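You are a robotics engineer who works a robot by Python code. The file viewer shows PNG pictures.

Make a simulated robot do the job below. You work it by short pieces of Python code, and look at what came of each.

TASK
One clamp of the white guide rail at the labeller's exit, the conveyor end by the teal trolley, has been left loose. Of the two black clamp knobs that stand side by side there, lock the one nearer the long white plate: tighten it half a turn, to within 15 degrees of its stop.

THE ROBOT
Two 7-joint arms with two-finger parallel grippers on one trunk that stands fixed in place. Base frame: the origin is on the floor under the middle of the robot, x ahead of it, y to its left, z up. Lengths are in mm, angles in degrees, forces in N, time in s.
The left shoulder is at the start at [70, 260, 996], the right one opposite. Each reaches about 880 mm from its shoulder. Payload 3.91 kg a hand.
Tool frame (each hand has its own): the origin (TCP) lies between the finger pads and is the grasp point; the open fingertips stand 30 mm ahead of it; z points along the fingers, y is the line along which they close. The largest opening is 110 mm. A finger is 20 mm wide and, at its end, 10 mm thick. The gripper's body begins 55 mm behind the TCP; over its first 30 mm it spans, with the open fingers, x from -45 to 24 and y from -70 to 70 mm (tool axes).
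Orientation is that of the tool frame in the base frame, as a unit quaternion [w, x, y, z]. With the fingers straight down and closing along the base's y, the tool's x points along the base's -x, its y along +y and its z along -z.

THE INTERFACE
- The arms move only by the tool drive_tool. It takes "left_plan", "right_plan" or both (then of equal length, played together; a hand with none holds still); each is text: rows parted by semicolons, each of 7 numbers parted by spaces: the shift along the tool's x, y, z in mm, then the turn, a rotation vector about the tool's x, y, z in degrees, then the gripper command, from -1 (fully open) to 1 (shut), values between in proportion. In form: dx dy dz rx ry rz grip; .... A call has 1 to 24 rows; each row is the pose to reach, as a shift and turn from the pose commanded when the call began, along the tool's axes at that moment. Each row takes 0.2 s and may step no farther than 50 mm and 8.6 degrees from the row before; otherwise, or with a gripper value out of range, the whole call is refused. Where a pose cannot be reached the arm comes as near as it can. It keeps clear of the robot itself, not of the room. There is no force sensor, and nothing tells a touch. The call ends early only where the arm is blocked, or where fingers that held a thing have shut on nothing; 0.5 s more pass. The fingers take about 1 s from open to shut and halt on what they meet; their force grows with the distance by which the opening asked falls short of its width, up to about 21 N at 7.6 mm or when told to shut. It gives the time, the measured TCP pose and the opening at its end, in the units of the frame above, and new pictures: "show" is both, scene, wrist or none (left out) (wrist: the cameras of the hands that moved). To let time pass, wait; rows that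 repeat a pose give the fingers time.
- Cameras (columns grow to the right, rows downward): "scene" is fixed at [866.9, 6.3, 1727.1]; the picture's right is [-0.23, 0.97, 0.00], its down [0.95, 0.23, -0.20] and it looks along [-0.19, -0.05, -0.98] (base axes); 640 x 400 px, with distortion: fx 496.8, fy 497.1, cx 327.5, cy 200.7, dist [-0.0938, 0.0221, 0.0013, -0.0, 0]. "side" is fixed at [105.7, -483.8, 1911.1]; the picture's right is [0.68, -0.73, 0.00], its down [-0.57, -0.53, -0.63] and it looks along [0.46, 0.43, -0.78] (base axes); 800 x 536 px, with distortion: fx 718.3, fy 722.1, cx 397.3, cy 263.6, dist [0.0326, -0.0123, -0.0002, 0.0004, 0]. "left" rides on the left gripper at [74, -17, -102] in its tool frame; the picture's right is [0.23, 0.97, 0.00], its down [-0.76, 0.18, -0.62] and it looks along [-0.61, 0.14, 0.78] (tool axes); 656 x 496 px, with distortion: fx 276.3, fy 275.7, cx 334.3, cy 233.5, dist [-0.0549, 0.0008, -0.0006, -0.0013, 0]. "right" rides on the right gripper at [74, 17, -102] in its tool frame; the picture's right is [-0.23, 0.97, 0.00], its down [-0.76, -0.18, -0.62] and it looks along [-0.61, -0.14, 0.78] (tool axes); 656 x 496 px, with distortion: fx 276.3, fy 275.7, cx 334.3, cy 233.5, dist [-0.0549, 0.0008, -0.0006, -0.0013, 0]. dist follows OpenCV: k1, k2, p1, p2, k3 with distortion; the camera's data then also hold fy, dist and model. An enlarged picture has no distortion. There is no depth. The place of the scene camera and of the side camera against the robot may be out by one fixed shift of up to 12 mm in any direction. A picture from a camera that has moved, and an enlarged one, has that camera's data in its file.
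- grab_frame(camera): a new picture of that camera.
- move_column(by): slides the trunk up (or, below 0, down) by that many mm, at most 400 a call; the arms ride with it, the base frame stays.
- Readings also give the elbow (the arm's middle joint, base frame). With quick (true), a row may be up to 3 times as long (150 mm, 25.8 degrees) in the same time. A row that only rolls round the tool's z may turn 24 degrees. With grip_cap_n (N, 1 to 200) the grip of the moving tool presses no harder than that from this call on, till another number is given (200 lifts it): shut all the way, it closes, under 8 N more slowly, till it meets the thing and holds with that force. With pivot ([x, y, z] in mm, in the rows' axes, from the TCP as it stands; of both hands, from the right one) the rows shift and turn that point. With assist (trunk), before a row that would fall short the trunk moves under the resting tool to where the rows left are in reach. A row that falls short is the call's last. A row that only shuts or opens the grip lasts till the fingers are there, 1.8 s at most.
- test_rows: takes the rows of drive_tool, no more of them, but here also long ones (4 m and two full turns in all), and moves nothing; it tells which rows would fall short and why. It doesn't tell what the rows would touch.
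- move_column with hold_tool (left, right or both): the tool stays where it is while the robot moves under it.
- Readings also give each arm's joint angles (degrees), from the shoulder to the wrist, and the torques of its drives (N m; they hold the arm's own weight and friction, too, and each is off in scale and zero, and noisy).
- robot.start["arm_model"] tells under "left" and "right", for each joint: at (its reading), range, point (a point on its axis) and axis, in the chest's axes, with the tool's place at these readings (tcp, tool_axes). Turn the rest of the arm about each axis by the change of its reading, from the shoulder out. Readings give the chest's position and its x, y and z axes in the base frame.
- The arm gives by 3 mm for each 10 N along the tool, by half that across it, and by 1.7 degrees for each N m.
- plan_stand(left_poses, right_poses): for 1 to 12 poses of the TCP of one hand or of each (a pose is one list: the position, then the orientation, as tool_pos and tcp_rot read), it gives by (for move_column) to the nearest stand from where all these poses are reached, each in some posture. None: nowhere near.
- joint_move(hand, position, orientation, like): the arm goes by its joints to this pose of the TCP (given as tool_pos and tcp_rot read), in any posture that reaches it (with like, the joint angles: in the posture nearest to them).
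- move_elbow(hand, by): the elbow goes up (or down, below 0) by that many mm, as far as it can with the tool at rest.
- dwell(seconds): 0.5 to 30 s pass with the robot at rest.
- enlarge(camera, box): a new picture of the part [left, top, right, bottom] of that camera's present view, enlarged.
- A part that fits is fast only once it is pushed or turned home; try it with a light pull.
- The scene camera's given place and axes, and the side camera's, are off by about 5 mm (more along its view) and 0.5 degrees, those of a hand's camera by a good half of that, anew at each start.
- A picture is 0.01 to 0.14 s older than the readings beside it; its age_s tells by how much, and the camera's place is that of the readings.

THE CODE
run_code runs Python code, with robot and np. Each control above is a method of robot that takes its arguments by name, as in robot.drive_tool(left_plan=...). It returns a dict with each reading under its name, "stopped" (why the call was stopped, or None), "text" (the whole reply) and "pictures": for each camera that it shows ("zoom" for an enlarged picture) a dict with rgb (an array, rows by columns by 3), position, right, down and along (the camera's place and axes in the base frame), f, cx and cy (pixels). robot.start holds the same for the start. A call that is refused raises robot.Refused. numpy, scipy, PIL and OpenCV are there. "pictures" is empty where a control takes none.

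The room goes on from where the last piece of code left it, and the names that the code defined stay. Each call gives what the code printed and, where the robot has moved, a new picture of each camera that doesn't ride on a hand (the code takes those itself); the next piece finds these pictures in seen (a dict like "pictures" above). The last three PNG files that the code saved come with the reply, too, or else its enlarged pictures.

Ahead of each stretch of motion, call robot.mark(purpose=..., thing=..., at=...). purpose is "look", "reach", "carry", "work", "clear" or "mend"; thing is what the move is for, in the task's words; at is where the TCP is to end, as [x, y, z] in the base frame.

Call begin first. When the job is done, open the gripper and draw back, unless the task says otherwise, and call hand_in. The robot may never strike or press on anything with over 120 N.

Request:
begin()

```text
The code runs in /workdir/runs/start0.
time: 0.0
left_tool_pos: [584.9, 243.5, 1058.6]
left_tcp_rot: [0.001, 0.0, 1.0, 0.0]
left_width: 109.9
left_joint angles: [139.7, 6.6, -143.0, 61.8, -83.6, 62.5, 123.9]
left_joint torques: [21.8, 0.48, 1.85, -6.07, 0.02, -0.02, -0.05]
left_elbow: [332.0, 285.2, 1268.2]
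right_tool_pos: [563.7, -289.9, 1034.4]
right_tcp_rot: [0.001, 0.0, 1.0, 0.0]
right_width: 109.9
right_joint angles: [140.6, 18.0, -135.5, 73.8, -83.6, 51.8, 128.8]
right_joint torques: [18.36, -2.03, 3.27, -5.49, 0.07, 0.02, 0.02]
right_elbow: [318.7, -354.5, 1266.2]
trunk travel left (down, up): [-506.0, 434.0]
chest position: [1.2, 0.6, 996.3]
chest axes: [[1.0, 0.0002, -0.0002], [-0.0002, 1.0, 0.0], [0.0002, 0.0, 1.0]]
at 0 s; pictures: scene, side
```

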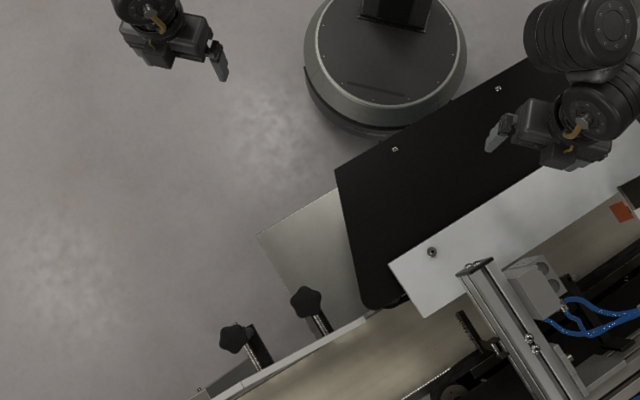

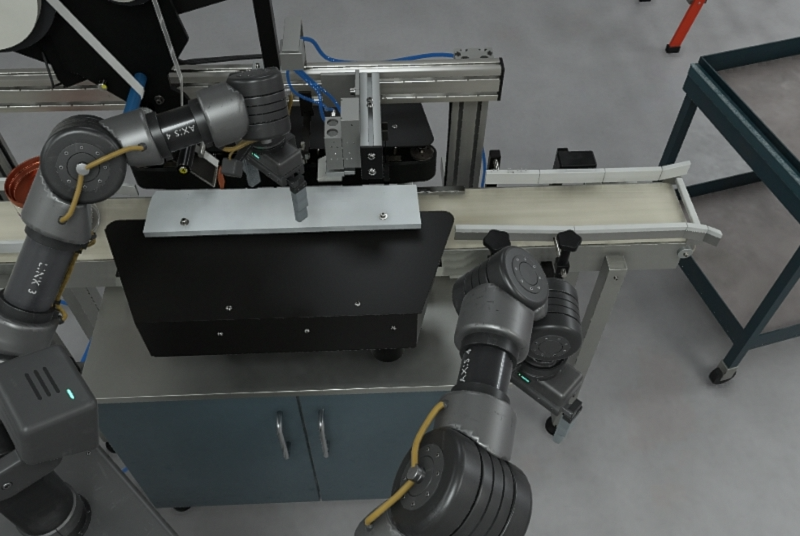

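```python
from PIL import Image
print(robot.start.keys())
a=robot.enlarge(camera="scene",box=[200,260,360,400])
b=robot.enlarge(camera="side",box=[460,200,600,300])
c=robot.grab_frame(camera="right")
for n,r in (("a",a),("b",b),("c",c)):
    print(r["text"])
    for k,p in r["pictures"].items():
        print(k,{kk:(v if kk!='rgb' else v.shape) for kk,v in p.items()})
        Image.fromarray(p["rgb"]).save(n+".png")
print(robot.start["arm_model"])
```

```text
dict_keys(['stopped', 'text', 'time', 'left_tool_pos', 'left_tcp_rot', 'left_width', 'left_joint angles', 'left_joint torques', 'left_elbow', 'right_tool_pos', 'right_tcp_rot', 'right_width', 'right_joint angles', 'right_joint torques', 'right_elbow', 'trunk travel left (down, up)', 'chest position', 'chest axes', 'pictures', 'arm_model'])
2.76 times; it has an f, cx and cy of its own
zoom {'position': array([ 866.9,    6.3, 1727.1]), 'right': array([-0.2344,  0.9721,  0.    ]), 'down': array([ 0.9525,  0.2297, -0.1998]), 'along': array([-0.1943, -0.0468, -0.9798]), 'f': 1372.0, 'cx': 454.0, 'cy': -164.0, 'age_s': 0.096, 'rgb': (397, 640, 3)}
5.41 times; it has an f, cx and cy of its own
zoom {'position': array([ 105.7, -483.8, 1911.1]), 'right': array([ 0.6812, -0.7321,  0.    ]), 'down': array([-0.5695, -0.5299, -0.6284]), 'along': array([ 0.46  ,  0.4281, -0.7779]), 'f': 3886.0, 'cx': -316.3, 'cy': 341.8, 'age_s': 0.114, 'rgb': (538, 800, 3)}
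taken
right {'position': array([ 488.8, -272.1, 1138. ]), 'right': array([ 2.269e-01,  9.739e-01, -7.000e-04]), 'down': array([ 0.7617, -0.177 ,  0.6233]), 'along': array([ 0.6069, -0.1421, -0.782 ]), 'f': 276.3, 'cx': 334.3, 'cy': 233.5, 'fy': 275.7, 'dist': array([-0.0549,  0.0008, -0.0006, -0.0013,  0.    ]), 'model': 'radial', 'age_s': 0.116, 'rgb': (496, 656, 3)}
{'left': {'at': [139.73, 6.58, -143.05, 61.81, -83.65, 62.53, 123.87], 'range': [[-66.0, 170.0], [-23.0, 147.0], [-147.0, 147.0], [2.0, 144.0], [-84.0, 84.0], [-115.0, 115.0], [-172.0, 172.0]], 'point': [[69.8, 187.8, 0.1], [69.8, 260.2, 0.1], [142.7, 273.2, 86.1], [333.0, 285.0, 272.6], [545.2, 187.3, 288.3], [583.5, 244.4, 252.5], [583.6, 244.4, 197.5]], 'axis': [[0.0, -1.0, 0.0], [-0.7631, 0.0, 0.6462], [-0.642, -0.1145, -0.7581], [0.3996, 0.7938, -0.4584], [-0.2568, -0.3831, -0.8873], [-0.8304, 0.5572, -0.0002], [-0.0003, 0.0001, 1.0]], 'slides': [False, False, False, False, False, False, False], 'tcp': [583.6, 244.4, 62.5], 'tool_axes': [[-1.0, -0.0001, -0.0003], [-0.0001, 1.0, -0.0001], [0.0003, -0.0001, -1.0]]}, 'right': {'at': [140.62, 17.96, -135.49, 73.8, -83.65, 51.78, 128.77], 'range': [[-66.0, 170.0], [-23.0, 147.0], [-147.0, 147.0], [2.0, 144.0], [-84.0, 84.0], [-115.0, 115.0], [-172.0, 172.0]], 'point': [[69.8, -187.8, 0.1], [69.8, -260.1, 0.1], [138.3, -295.1, 83.6], [319.5, -356.1, 269.5], [524.0, -242.4, 278.0], [562.1, -289.9, 230.0], [562.1, -289.9, 175.0]], 'axis': [[0.0, -1.0, 0.0], [0.7731, 0.0, -0.6343], [0.6034, -0.3083, 0.7355], [-0.4025, 0.6784, 0.6146], [0.3873, -0.4821, 0.7859], [0.7798, 0.626, -0.0003], [-0.0001, -0.0004, -1.0]], 'slides': [False, False, False, False, False, False, False], 'tcp': [562.1, -290.0, 40.0], 'tool_axes': [[-1.0, 0.0002, 0.0001], [0.0002, 1.0, -0.0004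], [-0.0001, -0.0004, -1.0]]}}
at 0 s; pictures: a.png, b.png, c.png
```

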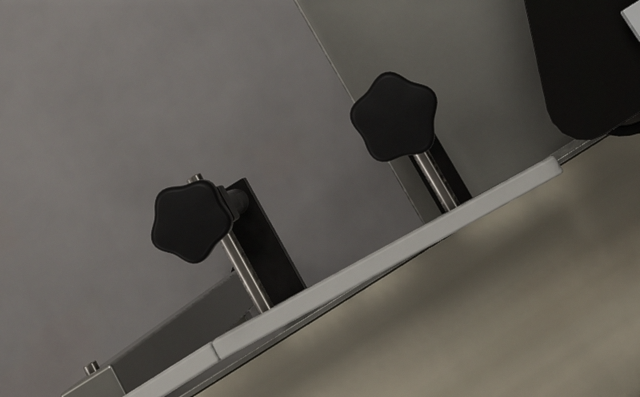

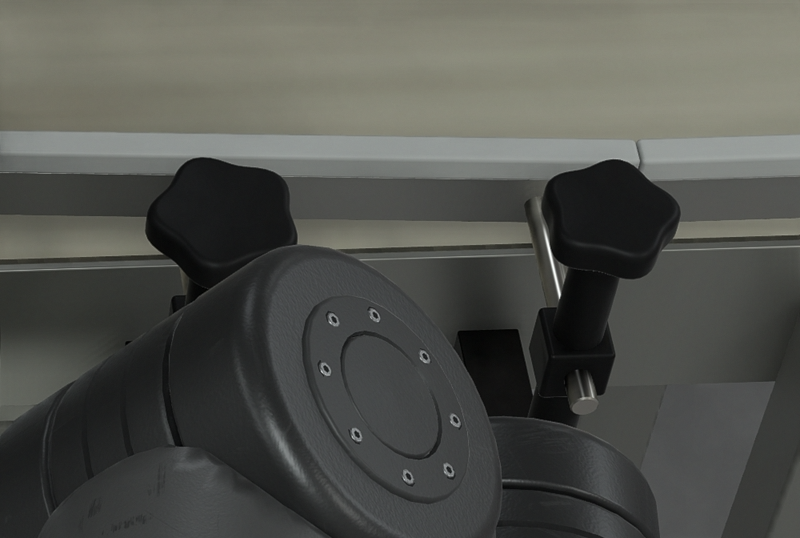

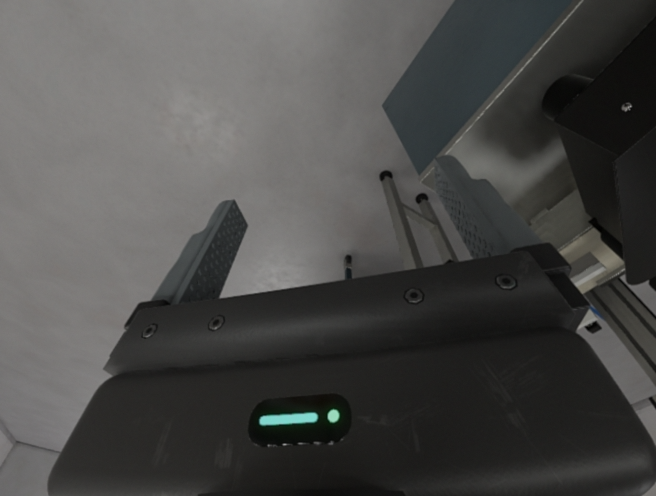

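```python
import cv2
def ray(p,u,v):
    if 'dist' in p:
        K=np.array([[p['f'],0,p['cx']],[0,p.get('fy',p['f']),p['cy']],[0,0,1]])
        x,y=cv2.undistortPoints(np.array([[[u,v]]],float),K,np.array(p['dist'],float))[0,0]
    else:
        x,y=(u-p['cx'])/p['f'],(v-p['cy'])/p['f']
    d=np.array(p['right'])*x+np.array(p['down'])*y+np.array(p['along'])
    return np.array(p['position'],float),d/np.linalg.norm(d)
def tri(*rs):
    A=np.zeros((3,3));b=np.zeros(3)
    for o,d in rs:
        M=np.eye(3)-np.outer(d,d);A+=M;b+=M@o
    x=np.linalg.solve(A,b)
    return x,[np.linalg.norm(np.cross(x-o,d)) for o,d in rs]
def atz(r,z):
    o,d=r;return o+d*(z-o[2])/d[2]
def proj(p,X):
    X=np.atleast_2d(X)-p['position']
    c=np.stack([X@p['right'],X@p['down'],X@p['along']],1)
    K=np.array([[p['f'],0,p['cx']],[0,p.get('fy',p['f']),p['cy']],[0,0,1]])
    return cv2.projectPoints(c,np.zeros(3),np.zeros(3),K,np.array(p.get('dist',np.zeros(5)),float))[0][:,0]
A=a["pictures"]["zoom"];B=b["pictures"]["zoom"]
print("k1",tri(ray(A,394,116),ray(B,220,208)))
print("k2",tri(ray(A,188,222),ray(B,612,206)))
print("joint",tri(ray(A,215,352),ray(B,640,152)))
print("rodend",tri(ray(A,195,177),ray(B,584,405)))
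a2=robot.enlarge(camera="scene",box=[255,270,361,336]);A2=a2["pictures"]["zoom"]
b2=robot.enlarge(camera="side",box=[400,170,760,330]);B2=b2["pictures"]["zoom"]
Image.fromarray(np.clip(A2["rgb"].astype(float)*2,0,255).astype(np.uint8)).resize((1280,800),Image.LANCZOS).save("a.png")
Image.fromarray(B2["rgb"]).save("b.png")
Image.fromarray(np.clip(B["rgb"].astype(float)*2.5,0,255).astype(np.uint8)).resize((1600,1076),Image.LANCZOS).save("c.png")
print(A2["rgb"].shape)
```

```text
k1 (array([873.48322864, -25.35431543, 901.3273671 ]), [np.float64(3.2158472282710613), np.float64(3.2158472282709396)])
k2 (array([ 959.1725568 , -125.93138998,  909.65559246]), [np.float64(2.903650946653614), np.float64(2.90365094665344)])
joint (array([1034.5161506 ,  -98.68945977,  854.6749683 ]), [np.float64(2.8169198401827917), np.float64(2.816919840182761)])
rodend (array([ 941.19754171, -142.82342234,  830.91343141]), [np.float64(2.002660765899042), np.float64(2.002660765898915)])
(397, 640, 3)
at 0 s; pictures: a.png, b.png, c.png
```

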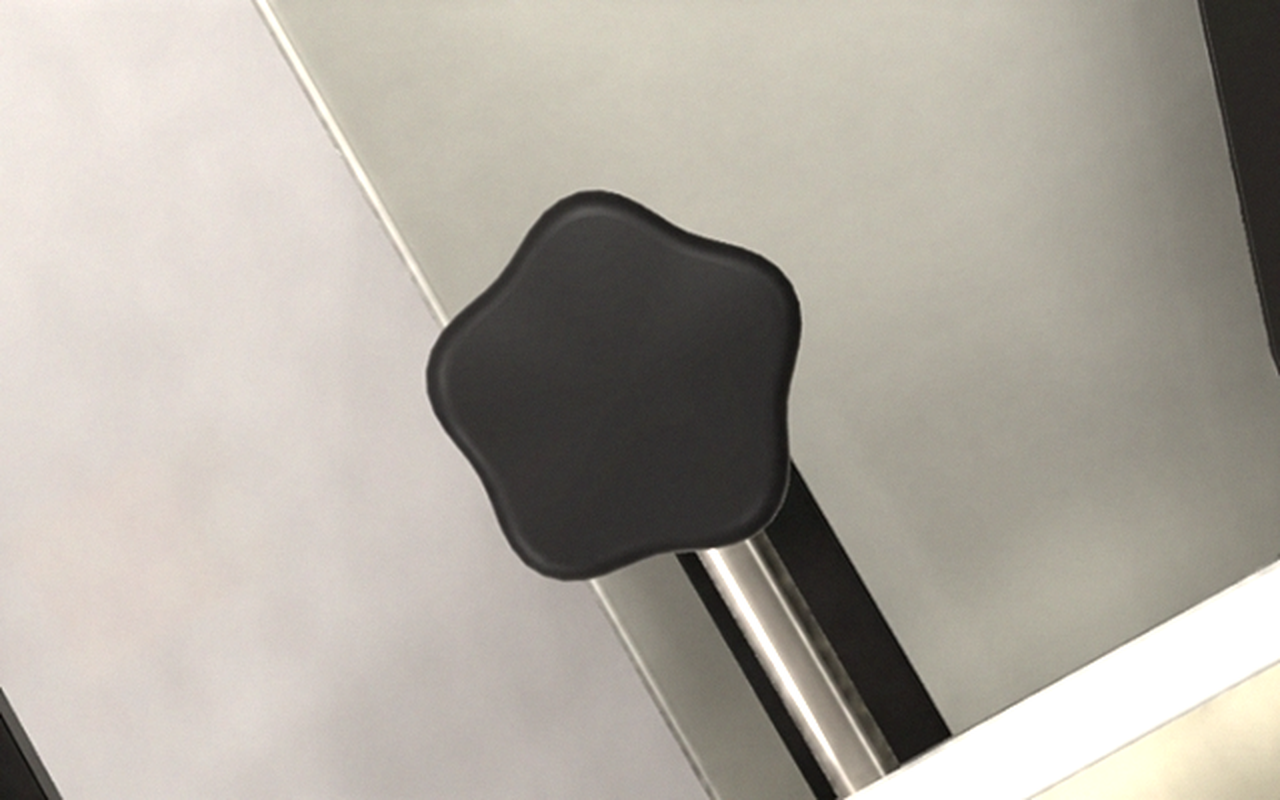

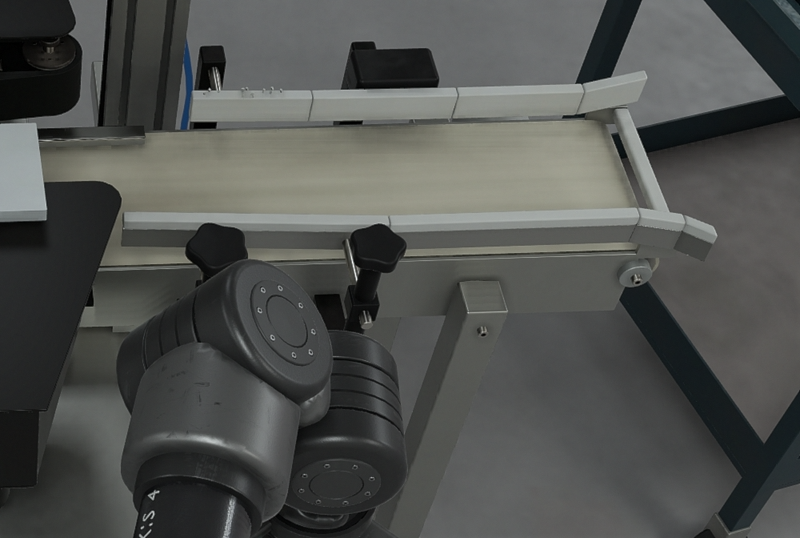

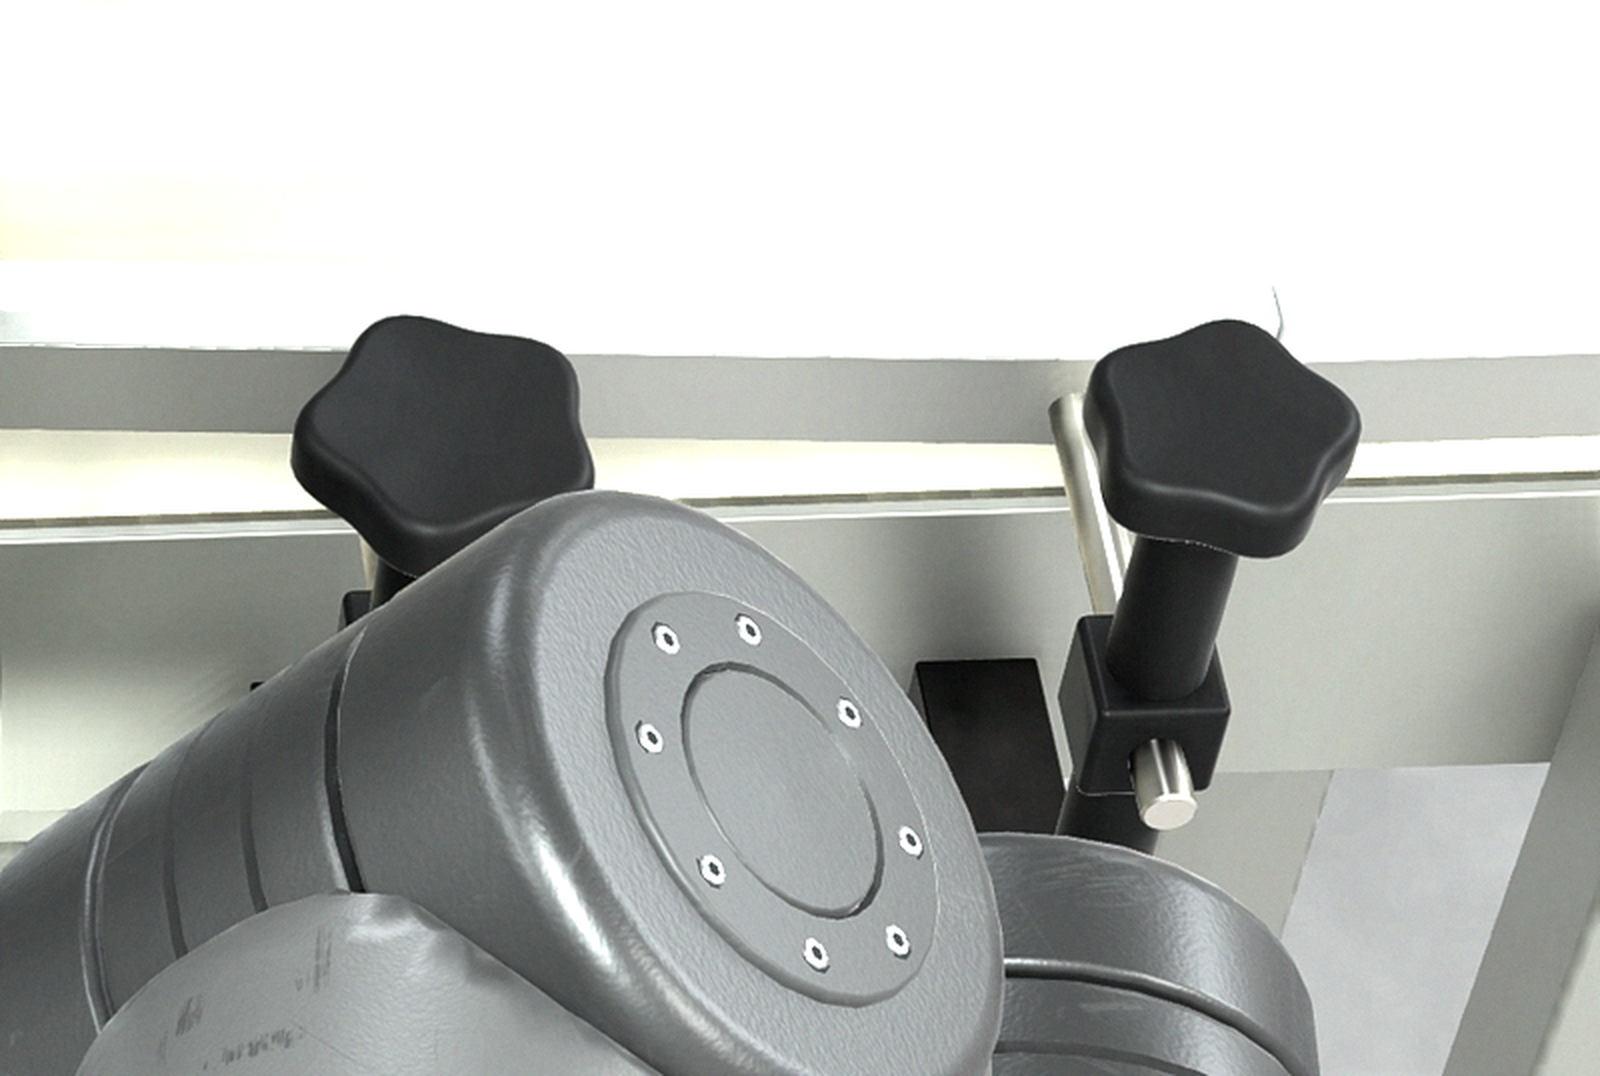

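```python
from scipy.spatial.transform import Rotation as Rot
from scipy.optimize import least_squares
S=robot.start["pictures"]["scene"];D=robot.start["pictures"]["side"]
print("white plate corner",tri(ray(S,389,264),ray(D,421,224)))
print("white plate far corner",tri(ray(S,423,318),ray(D,416,184)))
print("screw",tri(ray(S,432,252),ray(D,383,216)))
print("profile end",tri(ray(S,474,268),ray(D,371,146)))
print("screw blk",tri(ray(S,395,149),ray(D,393,328)),tri(ray(S,395,149),ray(D,358,304)))
print("rail end",tri(ray(A,555,165),ray(B2,123,217)))
def outline(p,c,z,rmax=36,thr=None):
    g=cv2.GaussianBlur(p['rgb'].astype(np.float32).mean(2),(0,0),0.8)
    th=np.radians(np.arange(0,360,3));rr=np.arange(12,rmax,0.1);out=[]
    from scipy.ndimage import map_coordinates
    for t in th:
        P=np.stack([c[0]+rr*np.cos(t),c[1]+rr*np.sin(t),np.full_like(rr,z)],1)
        uv=proj(p,P);v=map_coordinates(g,[uv[:,1],uv[:,0]],order=1)
        i=np.argmax(v>thr)
        if i>0: out.append(P[i,:2])
    return np.array(out)
def fitstar(P,c):
    def res(x):
        d=P-x[:2];r=np.hypot(*d.T);t=np.arctan2(d[:,1],d[:,0])
        return r-(x[2]+x[3]*np.cos(5*t)+x[4]*np.sin(5*t))
    s=least_squares(res,[c[0],c[1],25,0,0],loss='cauchy',f_scale=0.3)
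    x=s.x
    return x[:2],x[2],np.hypot(x[3],x[4]),np.degrees(np.arctan2(x[4],x[3]))/5,np.median(abs(res(x)))
P=outline(A2,[873.5,-25],903,thr=50)
print(fitstar(P,[873.5,-25]))
P2=outline(A,[959,-126],903,thr=55)
print(fitstar(P2,[959,-126]))
e=robot.enlarge(camera="side",box=[300,40,540,280]);Image.fromarray(e["pictures"]["zoom"]["rgb"]).save("a.png")
e2=robot.enlarge(camera="scene",box=[340,200,640,400]);Image.fromarray(e2["pictures"]["zoom"]["rgb"]).save("b.png")
e3=robot.grab_frame(camera="left");Image.fromarray(e3["pictures"]["left"]["rgb"]).save("c.png")
```

```text
white plate corner (array([785.65385835,  88.76895903, 927.31071933]), [np.float64(0.4512108384508089), np.float64(0.4512108384509565)])
white plate far corner (array([855.21649504, 160.95679788, 929.6890243 ]), [np.float64(2.709009783840943), np.float64(2.709009783841007)])
screw (array([750.92451745, 152.2328388 , 929.50478793]), [np.float64(0.5217713028906178), np.float64(0.5217713028904515)])
profile end (array([ 774.57286226,  194.11098646, 1056.68241886]), [np.float64(5.991562025138801), np.float64(5.991562025138682)])
screw blk (array([596.10673945,  28.77821481, 877.42711034]), [np.float64(35.95679390471901), np.float64(35.95679390471902)]) (array([588.50922318,  58.63045514, 906.36496998]), [np.float64(0.5630045873150908), np.float64(0.5630045873150883)])
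rail end (array([879.68898754,  76.84234101, 851.12380599]), [np.float64(2.939148099383955), np.float64(2.939148099383919)])
(array([875.68066749, -26.94854935]), np.float64(24.847080879601137), np.float64(2.0999864804475545), np.float64(-9.192588036025935), np.float64(0.03663369745110501))
(array([ 960.62278956, -128.83486786]), np.float64(22.373816169665655), np.float64(1.891736235132134), np.float64(26.801130303853007), np.float64(0.10483015355616843))
at 0 s; pictures: a.png, b.png, c.png
```

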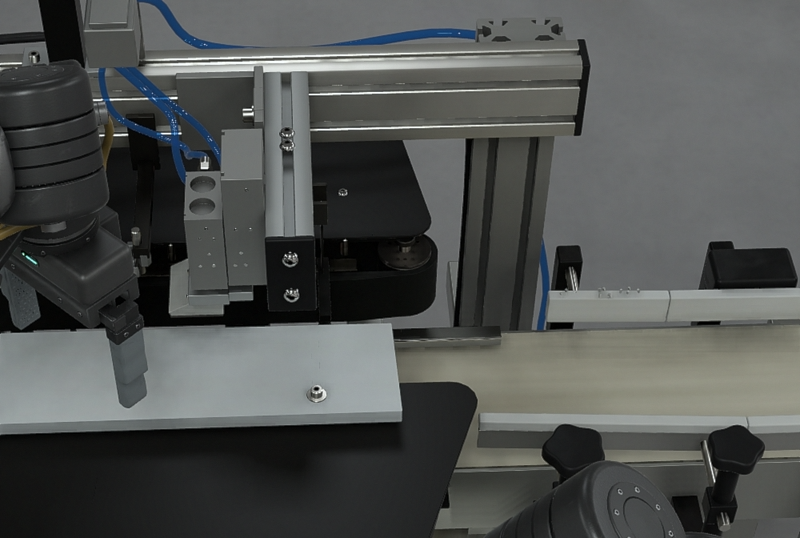

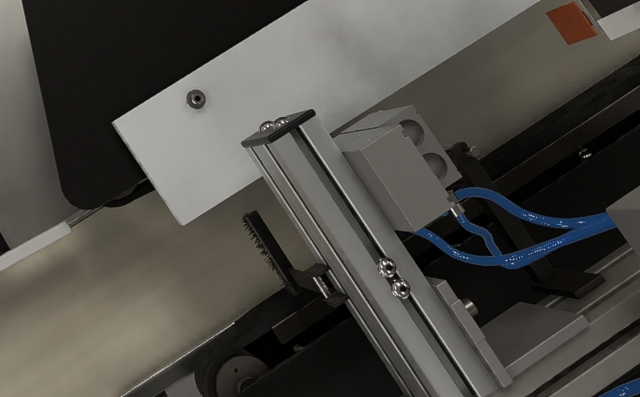

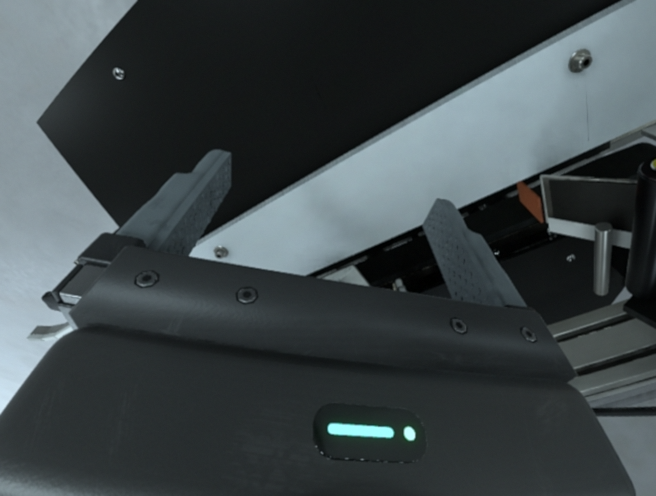

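```python
AM=robot.start["arm_model"]
def fk(h,q,allp=False):
    m=AM[h];R=np.eye(3);t=np.zeros(3);pts=[];axs=[]
    for i in range(7):
        ax=np.array(m['axis'][i],float);ax/=np.linalg.norm(ax);p=np.array(m['point'][i])
        pts.append(R@p+t);axs.append(R@ax)
        Ri=Rot.from_rotvec(ax*np.radians(q[i]-m['at'][i])).as_matrix()
        t=t+R@(p-Ri@p);R=R@Ri
    P=R@np.array(m['tcp'])+t;T=R@np.array(m['tool_axes']).T
    return (P,T,np.array(pts),np.array(axs)) if allp else (P,T)
np.set_printoptions(precision=2,suppress=True,linewidth=150)
for h in ('right','left'):
    print(fk(h,[0,0,0,0,0,0,0],True))
def q_of(R):
    x,y,z,w=Rot.from_matrix(R).as_quat();return [w,x,y,z]
def R_of(q): return Rot.from_quat([q[1],q[2],q[3],q[0]]).as_matrix()
Rdown=np.diag([-1.,1,-1])
def Rz(a): return Rot.from_euler('z',a,degrees=True).as_matrix()
def Ry(a): return Rot.from_euler('y',a,degrees=True).as_matrix()
def Rx(a): return Rot.from_euler('x',a,degrees=True).as_matrix()
K=np.array([875,-26,895.])
for tilt in (0,15,30,45,60,75,90):
    R=Rz(16)@Ry(-tilt)@Rdown
    r=robot.plan_stand(right_poses=[list(K)+q_of(R)])
    print(tilt,R[:,2],r['text'])
```

```text
(array([  70.09, -260.06, -877.89]), array([[-1., -0.,  0.],
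       [-0.,  1.,  0.],
       [-0.,  0., -1.]]), array([[  69.8 , -187.8 ,    0.1 ],
       [  69.8 , -260.1 ,    0.1 ],
       [  69.83, -260.09, -113.43],
       [ 100.93, -260.01, -378.28],
       [  69.92, -260.03, -610.36],
       [  70.  , -260.02, -687.89],
       [  70.03, -260.03, -742.89]]), array([[ 0., -1.,  0.],
       [-1.,  0., -0.],
       [ 0.,  0., -1.],
       [ 0., -1., -0.],
       [-1., -0., -0.],
       [ 0., -1., -0.],
       [ 0.,  0., -1.]]))
(array([  69.83,  260.17, -877.89]), array([[-1., -0.,  0.],
       [-0.,  1., -0.],
       [-0., -0., -1.]]), array([[  69.8 ,  187.8 ,    0.1 ],
       [  69.8 ,  260.2 ,    0.1 ],
       [  69.77,  260.2 , -113.39],
       [ 100.76,  260.23, -378.29],
       [  69.81,  260.15, -610.38],
       [  69.88,  260.11, -687.89],
       [  69.84,  260.17, -742.89]]), array([[ 0., -1.,  0.],
       [ 1.,  0.,  0.],
       [-0.,  0.,  1.],
       [ 0., -1.,  0.],
       [ 1.,  0.,  0.],
       [ 0., -1.,  0.],
       [-0.,  0.,  1.]]))
0 [ 0.  0. -1.] by: None
15 [ 0.25  0.07 -0.97] by: None
30 [ 0.48  0.14 -0.87] by: None
45 [ 0.68  0.19 -0.71] by: None
60 [ 0.83  0.24 -0.5 ] by: None
75 [ 0.93  0.27 -0.26] by: None
90 [ 0.96  0.28 -0.  ] by: -100.0
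at 0 s; pictures: scene, side
```

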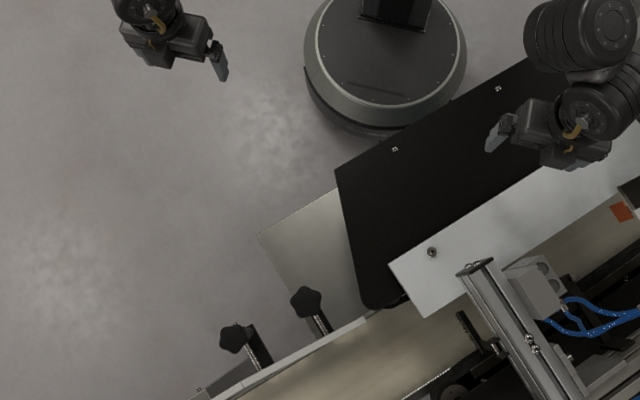

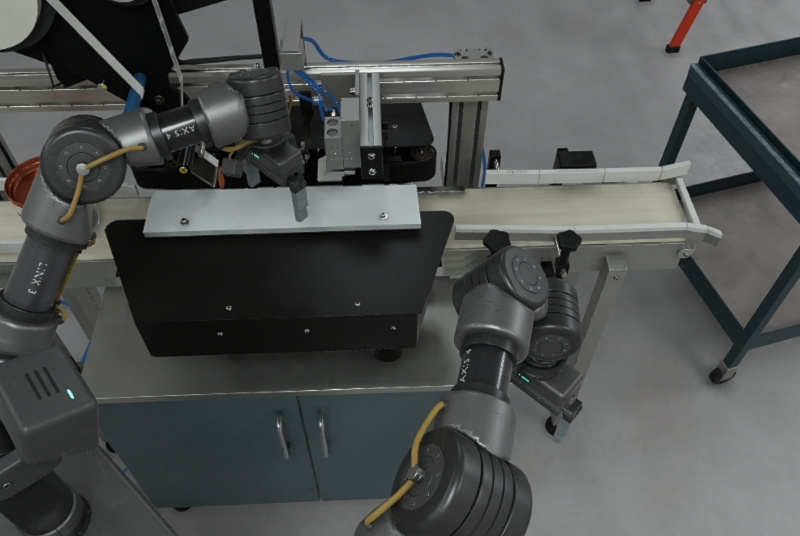

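```python
for uv in [(335,170),(345,220),(355,270),(361,297),(367,306),(378,310)]:
    print(uv,atz(ray(S,*uv),906))
print("blk corner",tri(ray(S,335,170),ray(D,421,314)))
def sv(p,n,g=1.8,s=1.5):
    im=Image.fromarray(np.clip(p["rgb"].astype(float)*g,0,255).astype(np.uint8));im.resize((int(im.width*s),int(im.height*s)),Image.LANCZOS).save(n)
h1=robot.enlarge(camera="side",box=[180,60,360,230])["pictures"]["zoom"];sv(h1,"a.png")
h2=robot.enlarge(camera="scene",box=[470,40,640,190])["pictures"]["zoom"];sv(h2,"b.png",2.2)
h3=robot.enlarge(camera="side",box=[460,320,640,450])["pictures"]["zoom"];sv(h3,"c.png")
```

```text
(335, 170) [649.03 -33.01 906.  ]
(345, 220) [729.23   3.28 906.  ]
(355, 270) [806.35  38.22 906.  ]
(361, 297) [846.7   57.58 906.  ]
(367, 306) [858.5   70.29 906.  ]
(378, 310) [860.6   89.09 906.  ]
blk corner (array([648.5 , -33.43, 903.29]), [np.float64(0.34893831335265313), np.float64(0.3489383133528404)])
at 0 s; pictures: a.png, b.png, c.png
```

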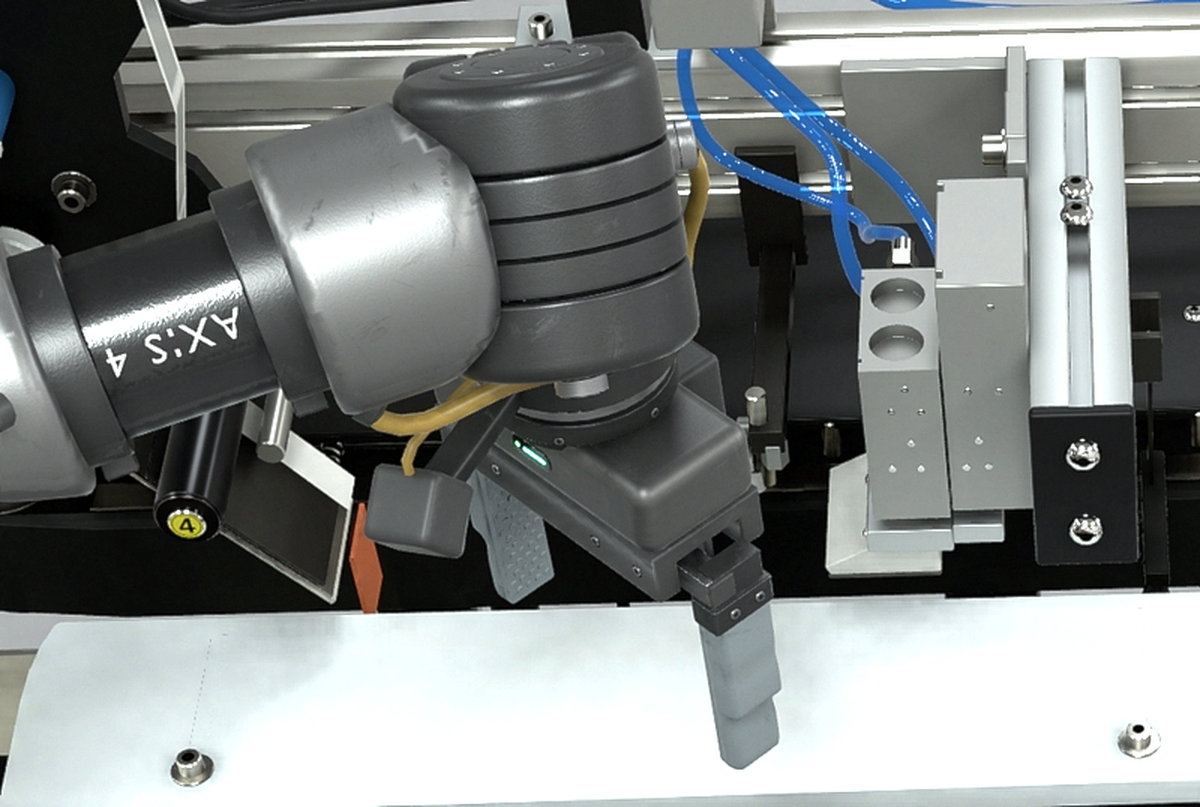

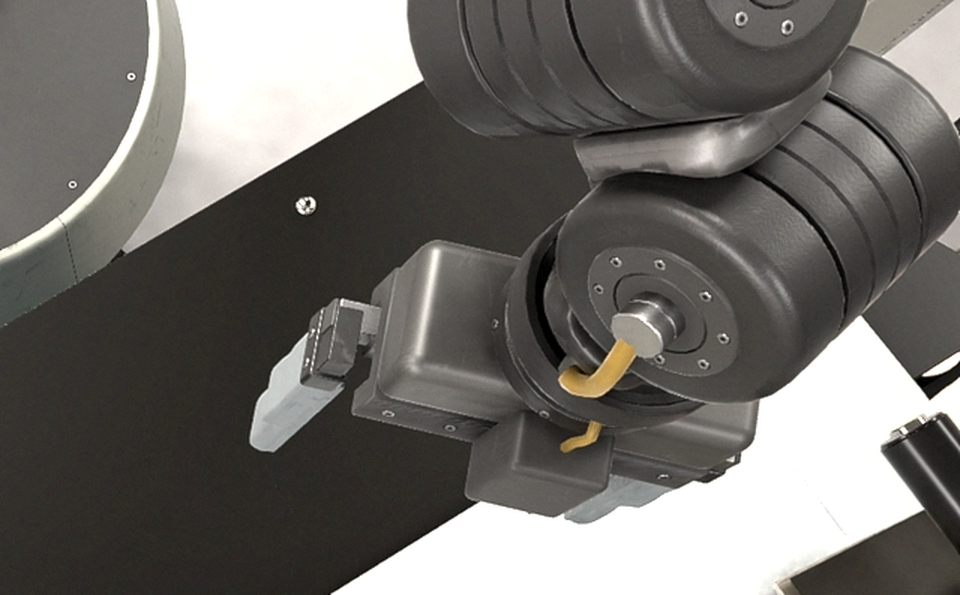

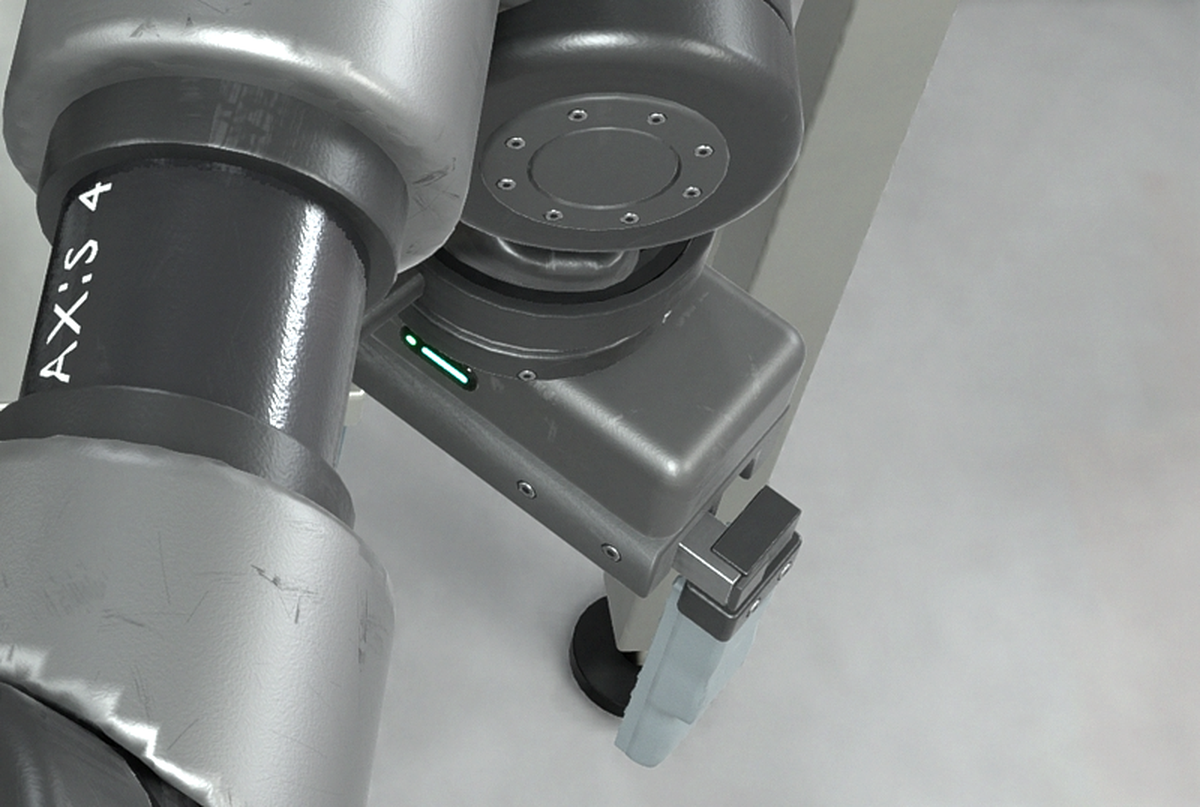

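```python
def boxpts(x0,x1,y0,y1,z0,z1): return np.array([[x,y,z] for x in (x0,x1) for y in (y0,y1) for z in (z0,z1)],float)
E=[(i,j) for i in range(8) for j in range(i) if bin(i^j).count('1')==1]
def overlay(p,Pt,Rt,boxes,n,g=2):
    im=np.clip(p["rgb"].astype(float)*g,0,255).astype(np.uint8);im=cv2.resize(im,None,fx=1.5,fy=1.5,interpolation=cv2.INTER_CUBIC)
    for bx,col in zip(boxes,[(255,0,0),(0,200,0),(0,0,255),(255,0,255),(255,0,255)]):
        uv=proj(p,Pt+boxpts(*bx)@Rt.T)*1.5
        for i,j in E: cv2.line(im,tuple(np.int32(uv[i])),tuple(np.int32(uv[j])),col,1,cv2.LINE_AA)
    Image.fromarray(im).save(n)
st=robot.start
boxes=[(-24,24,-56,56,-100,-55),(-45,-24,-20,20,-100,-60),(62,92,-32,-2,-122,-92),(-10,10,-65,-55,-40,30),(-10,10,55,65,-40,30)]
overlay(h1,np.array(st['left_tool_pos']),R_of(st['left_tcp_rot']),boxes,"a.png")
overlay(h2,np.array(st['left_tool_pos']),R_of(st['left_tcp_rot']),boxes,"b.png")
h4=robot.enlarge(camera="scene",box=[90,0,250,100])["pictures"]["zoom"]
overlay(h4,np.array(st['right_tool_pos']),R_of(st['right_tcp_rot']),boxes,"c.png")
P0=np.array(st['right_tool_pos']);R0=R_of(st['right_tcp_rot'])
def Rg(yaw,dip,up=True): return Rz(yaw)@Ry(-(90-dip))@Rdown@(Rz(180) if up else np.eye(3))
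def row(Pc,Rc,P,R,g):
    d=Rc.T@(P-Pc);rv=np.degrees(Rot.from_matrix(Rc.T@R).as_rotvec())
    return " ".join(f"{v:.2f}" for v in [*d,*rv])+f" {g:.3f}"
def rows(Pc,Rc,L): return "; ".join(row(Pc,Rc,*l) for l in L)
def gp(yaw,dip,ahead=15,up=True,K=K):
    R=Rg(yaw,dip,up);return K-ahead*R[:,2],R
for up in (True,False):
  for dip in (20,30):
    Pm=np.array([680,-200,1000.])
    L=[(0.5*(P0+Pm),Rg(16,60,False)@Rz(-90 if up else 0),-1),(Pm,Rg(16,dip,up),-1)]
    L+= [(*gp(y,dip,18,up),-1) for y in range(16,52,4)]
    print(up,dip,robot.test_rows(right_plan=rows(P0,R0,L))['text'])
```

```text
True 20 right hand would fall short: row 2, 3, 4, 5, 6, 7, 8, 9, 10, 11 (row 2: joint 5, 7 at its end (1 is at the shoulder); short by 30.0 mm and 110.0 degrees; another posture of the arm reaches the last pose; with assist the robot looks for a place from which the rows are in reach)
True 30 right hand would fall short: row 2, 3, 4, 5, 6, 7, 8, 9, 10, 11 (row 2: joint 5, 7 at its end (1 is at the shoulder); short by 32.0 mm and 116.0 degrees; another posture of the arm reaches the last pose; with assist the robot looks for a place from which the rows are in reach)
False 20 every row is in reach
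False 30 every row is in reach
at 0 s; pictures: scene, side, a.png, b.png, c.png
```

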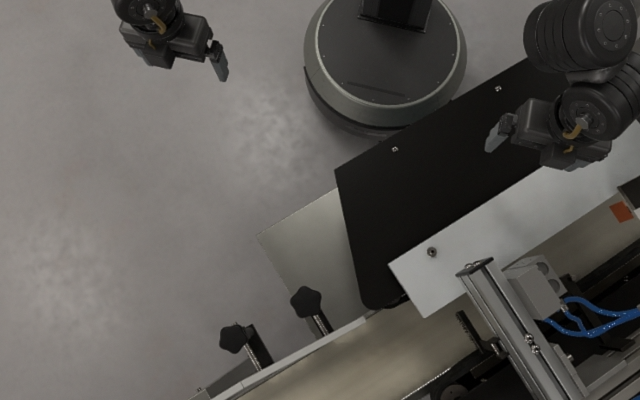

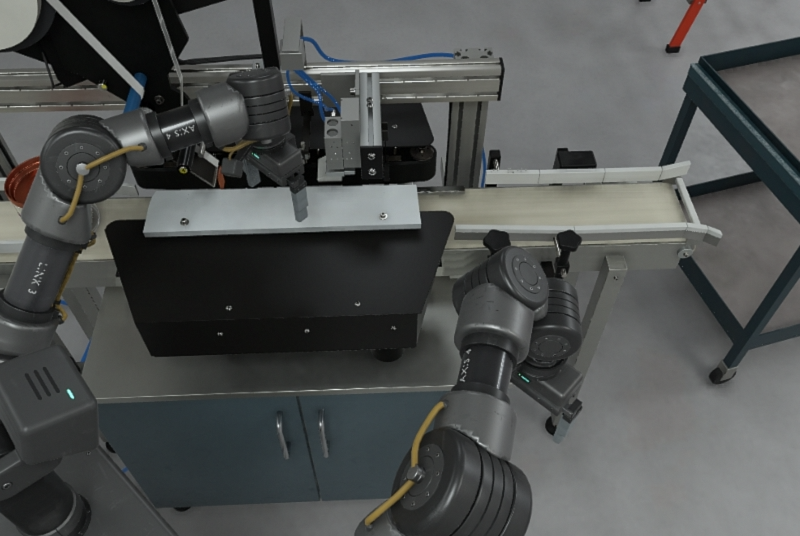

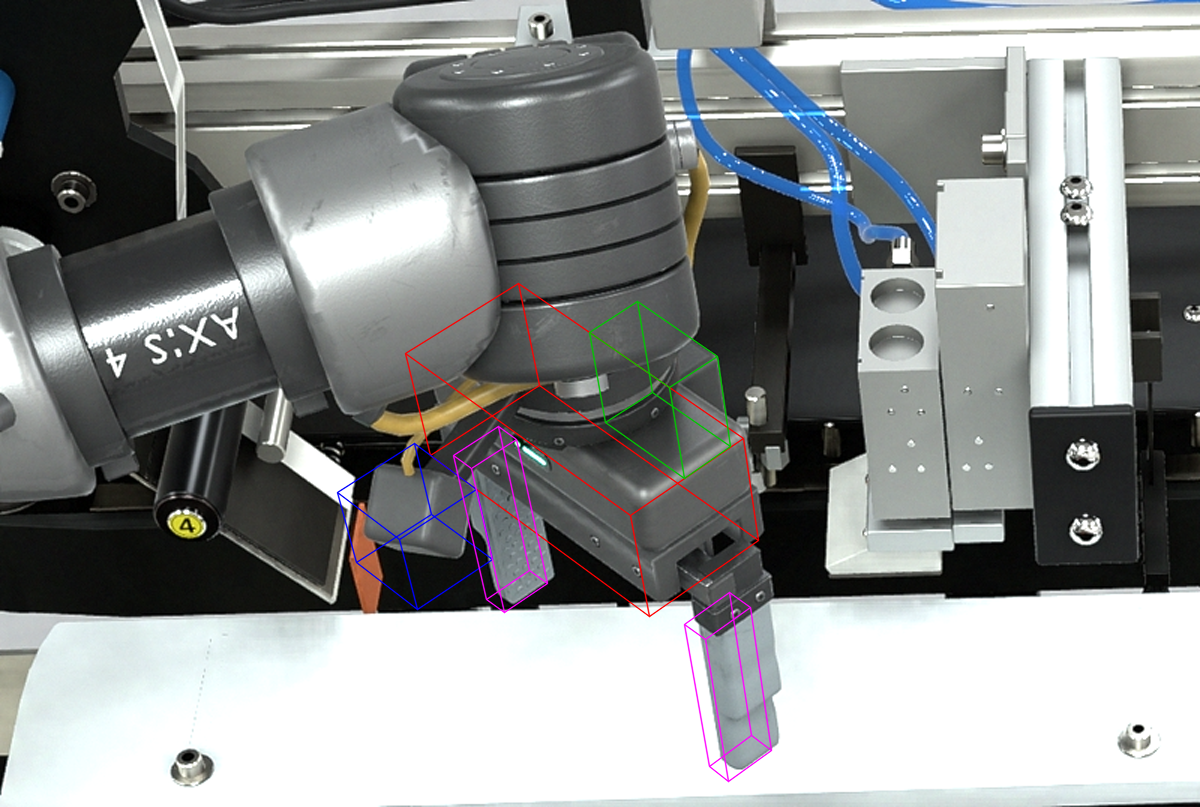

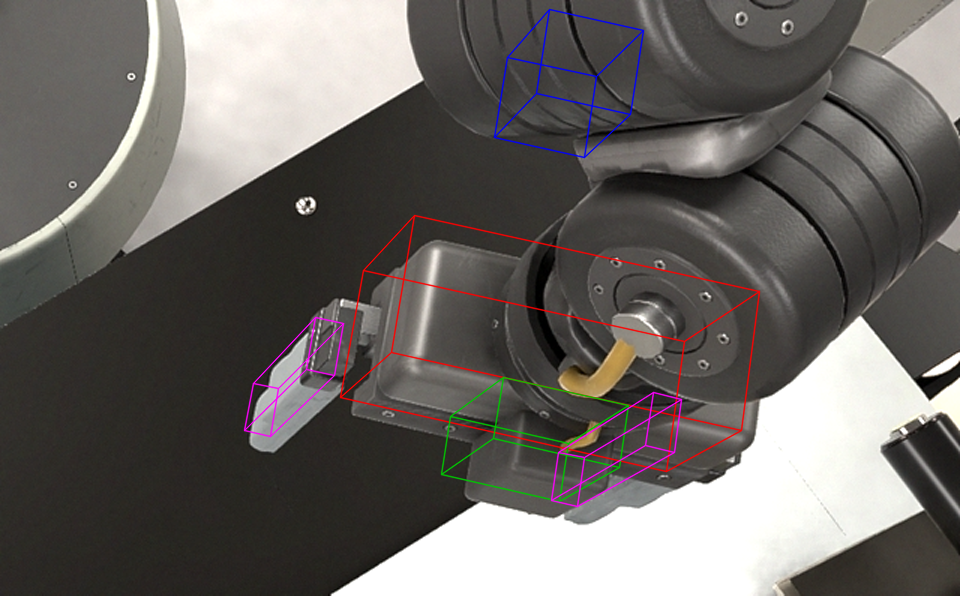

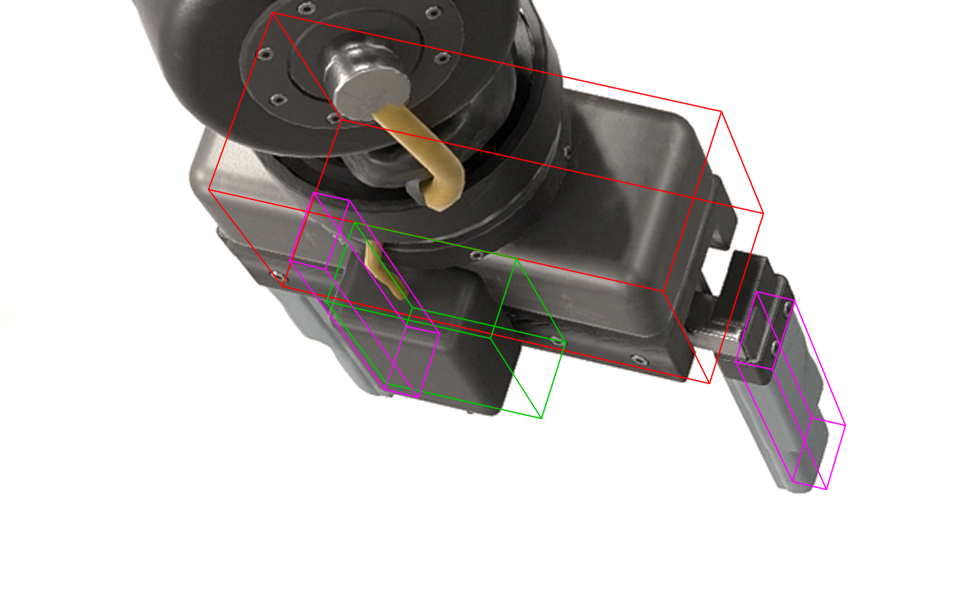

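```python
def rows(Pc,Rc,L):
    out=[];prev=np.zeros(3)
    for P,R,g in L:
        d=Rc.T@(P-Pc);rv=np.degrees(Rot.from_matrix(Rc.T@R).as_rotvec());n=np.linalg.norm(rv)
        if n>1e-6:
            alt=rv/n*(n-360)
            if np.linalg.norm(alt-prev)<np.linalg.norm(rv-prev): rv=alt
        prev=rv
        out.append(" ".join(f"{v:.2f}" for v in [*d,*rv])+f" {g:.3f}")
    return "; ".join(out)
for dip in (20,25,30,35):
  for sg in (1,-1):
    Pm=np.array([720,-180,1000.])
    L=[(P0+(Pm-P0)*s,Rg(16*s,90+(dip-90)*s,False)@Rz(-180*s),-1) for s in (0.25,.5,.75,1)]
    ys=[16]+[16+sg*d for d in range(18,44,2)]
    L+= [(*gp(y,dip,18,True),-1) for y in ys]
    print(dip,sg,dict(zip(range(5,30),ys)) if dip==20 else '',robot.test_rows(right_plan=rows(P0,R0,L))['text'])
```

```text
20 1 {5: 16, 6: 34, 7: 36, 8: 38, 9: 40, 10: 42, 11: 44, 12: 46, 13: 48, 14: 50, 15: 52, 16: 54, 17: 56, 18: 58} right hand would fall short: row 18 (row 18: the arm is stretched; short by 3.0 mm and 4.0 degrees; no clear posture reaches the last pose from here; with assist the robot looks for a place from which the rows are in reach)
20 -1 {5: 16, 6: -2, 7: -4, 8: -6, 9: -8, 10: -10, 11: -12, 12: -14, 13: -16, 14: -18, 15: -20, 16: -22, 17: -24, 18: -26} right hand would fall short: row 17, 18 (row 17: the arm is stretched; short by 3.0 mm and 3.0 degrees; no clear posture reaches the last pose from here; with assist the robot looks for a place from which the rows are in reach)
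25 1  right hand would fall short: row 17, 18 (row 17: the arm is stretched; short by 3.0 mm and 4.0 degrees; no clear posture reaches the last pose from here; with assist the robot looks for a place from which the rows are in reach)
25 -1  right hand would fall short: row 17, 18 (row 17: the arm is stretched; short by 3.0 mm and 4.0 degrees; no clear posture reaches the last pose from here; with assist the robot looks for a place from which the rows are in reach)
30 1  right hand would fall short: row 16, 17, 18 (row 16: the arm is stretched; short by 4.0 mm and 4.0 degrees; no clear posture reaches the last pose from here; with assist the robot looks for a place from which the rows are in reach)
30 -1  right hand would fall short: row 15, 16, 17, 18 (row 15: the arm is stretched; short by 3.0 mm and 3.0 degrees; no clear posture reaches the last pose from here; with assist the robot looks for a place from which the rows are in reach)
35 1  right hand would fall short: row 13, 14, 15, 16, 17, 18 (row 13: the arm is stretched; short by 3.0 mm and 3.0 degrees; no clear posture reaches the last pose from here; with assist the robot looks for a place from which the rows are in reach)
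35 -1  right hand would fall short: row 8, 9, 10, 11, 12, 13, 14, 15, 16, 17, 18 (row 8: joint 3 at its end (1 is at the shoulder); short by 3.0 mm and 5.0 degrees; no clear posture reaches the last pose from here; with assist the robot looks for a place from which the rows are in reach)
at 0 s; pictures: scene, side
```

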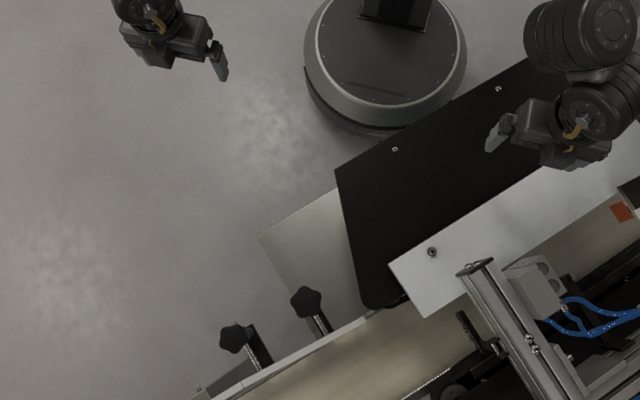

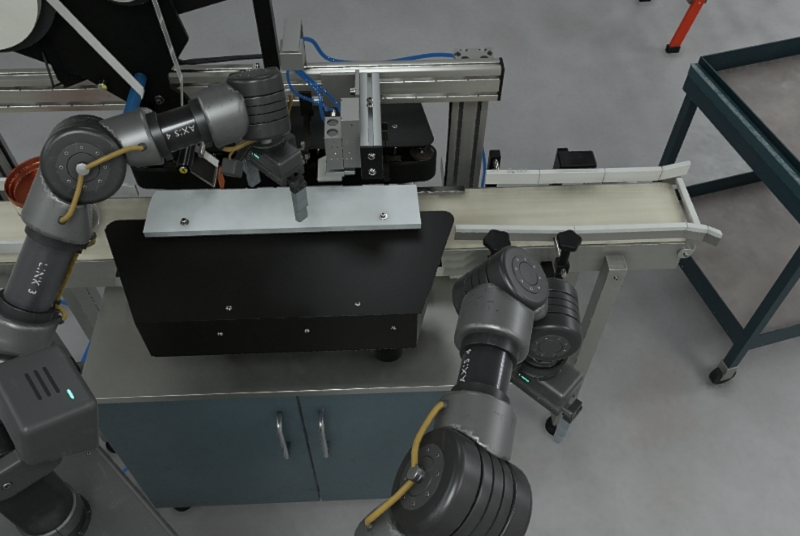

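```python
K=np.array([873,-27,896.]);DIP=30;AH=15;Y0=44
def G(w): return 1-w/55.
Pg,Rgr=gp(Y0,DIP,AH,True,K)
P1=Pg-90*Rgr[:,2]
def Rpath(s): return Rg(Y0*s,90+(DIP-90)*s,False)@Rz(-180*s)
Pc1=P1-110*Rgr[:,2]
L=[]
for i in range(1,25):
    u=i/24;v=0.6*u+0.4*(3*u*u-2*u**3)
    L.append(((1-v)**2*P0+2*v*(1-v)*Pc1+v*v*P1,Rpath(0.875*u),G(110-30*u)))
pr=(P0,R0)
print([ (round(np.linalg.norm(b[0]-a[0])),round(np.degrees(Rot.from_matrix(a[1].T@b[1]).magnitude()),2)) for a,b in zip([pr]+L,L)])
t=robot.test_rows(right_plan=rows(P0,R0,L))['text'];print(t,P1)
full=L[3::4]+[(Pg-50*Rgr[:,2],Rgr,0)]+[(*gp(y,DIP,AH,True,K),0) for y in (44,32,20,8,-3,8,20,32,44,32,20,8,-3)]
print(robot.test_rows(right_plan=rows(P0,R0,full))['text'])
if t.startswith("every"):
    robot.mark(purpose="reach",thing="black clamp knob nearer the long white plate",at=[float(v) for v in Pg])
    r1=robot.drive_tool(right_plan=rows(P0,R0,L),show="wrist");print(r1['text'])
    Pc,Rc=L[-1][:2]
    W1=r1['pictures']['right'];sv(W1,"a.png",1.5)
    print(Pc,q_of(Rc),proj(W1,K+[0,0,7]))
```

```text
[(12, np.float64(8.43)), (13, np.float64(8.45)), (15, np.float64(8.45)), (16, np.float64(8.44)), (16, np.float64(8.44)), (17, np.float64(8.43)), (17, np.float64(8.42)), (18, np.float64(8.4)), (18, np.float64(8.39)), (17, np.float64(8.37)), (17, np.float64(8.35)), (17, np.float64(8.34)), (16, np.float64(8.31)), (15, np.float64(8.29)), (15, np.float64(8.27)), (14, np.float64(8.24)), (13, np.float64(8.21)), (12, np.float64(8.18)), (11, np.float64(8.15)), (10, np.float64(8.12)), (9, np.float64(8.08)), (8, np.float64(8.05)), (7, np.float64(8.01)), (6, np.float64(7.97))]
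every row is in reach [807.59 -90.17 948.5 ]
every row is in reach
time: 5.7
left_tool_pos: [585.2, 243.4, 1058.4]
left_tcp_rot: [0.001, 0.0, 1.0, 0.0]
left_width: 109.9
left_joint angles: [139.7, 6.5, -143.1, 61.7, -83.7, 62.6, 123.8]
left_joint torques: [21.7, 0.46, 1.74, -6.09, 0.02, 0.03, -0.06]
left_elbow: [333.9, 286.2, 1268.1]
right_tool_pos: [806.0, -89.1, 948.8]
right_tcp_rot: [-0.223, 0.89, 0.123, 0.379]
right_width: 79.5
right_joint angles: [114.3, 12.7, -128.0, 59.4, -18.6, 17.8, -34.6]
right_joint torques: [24.01, 0.21, 5.5, -5.58, 1.38, -0.36, 0.06]
right_elbow: [416.8, -317.1, 1130.6]
right joints allow a turn about the tool's z of: [360.0, -150.0]
trunk travel left (down, up): [-506.0, 434.0]
chest position: [1.3, 0.5, 996.2]
chest axes: [[1.0, 0.0, -0.0003], [0.0, 1.0, 0.0001], [0.0003, -0.0001, 1.0]]
[807.59 -90.17 948.5 ] [np.float64(-0.224478477789786), np.float64(0.8881444376645329), np.float64(0.12482056060565948), np.float64(0.38108883282618017)] [[308.62 127.6 ]]
at 6 s; pictures: scene, side, a.png
```

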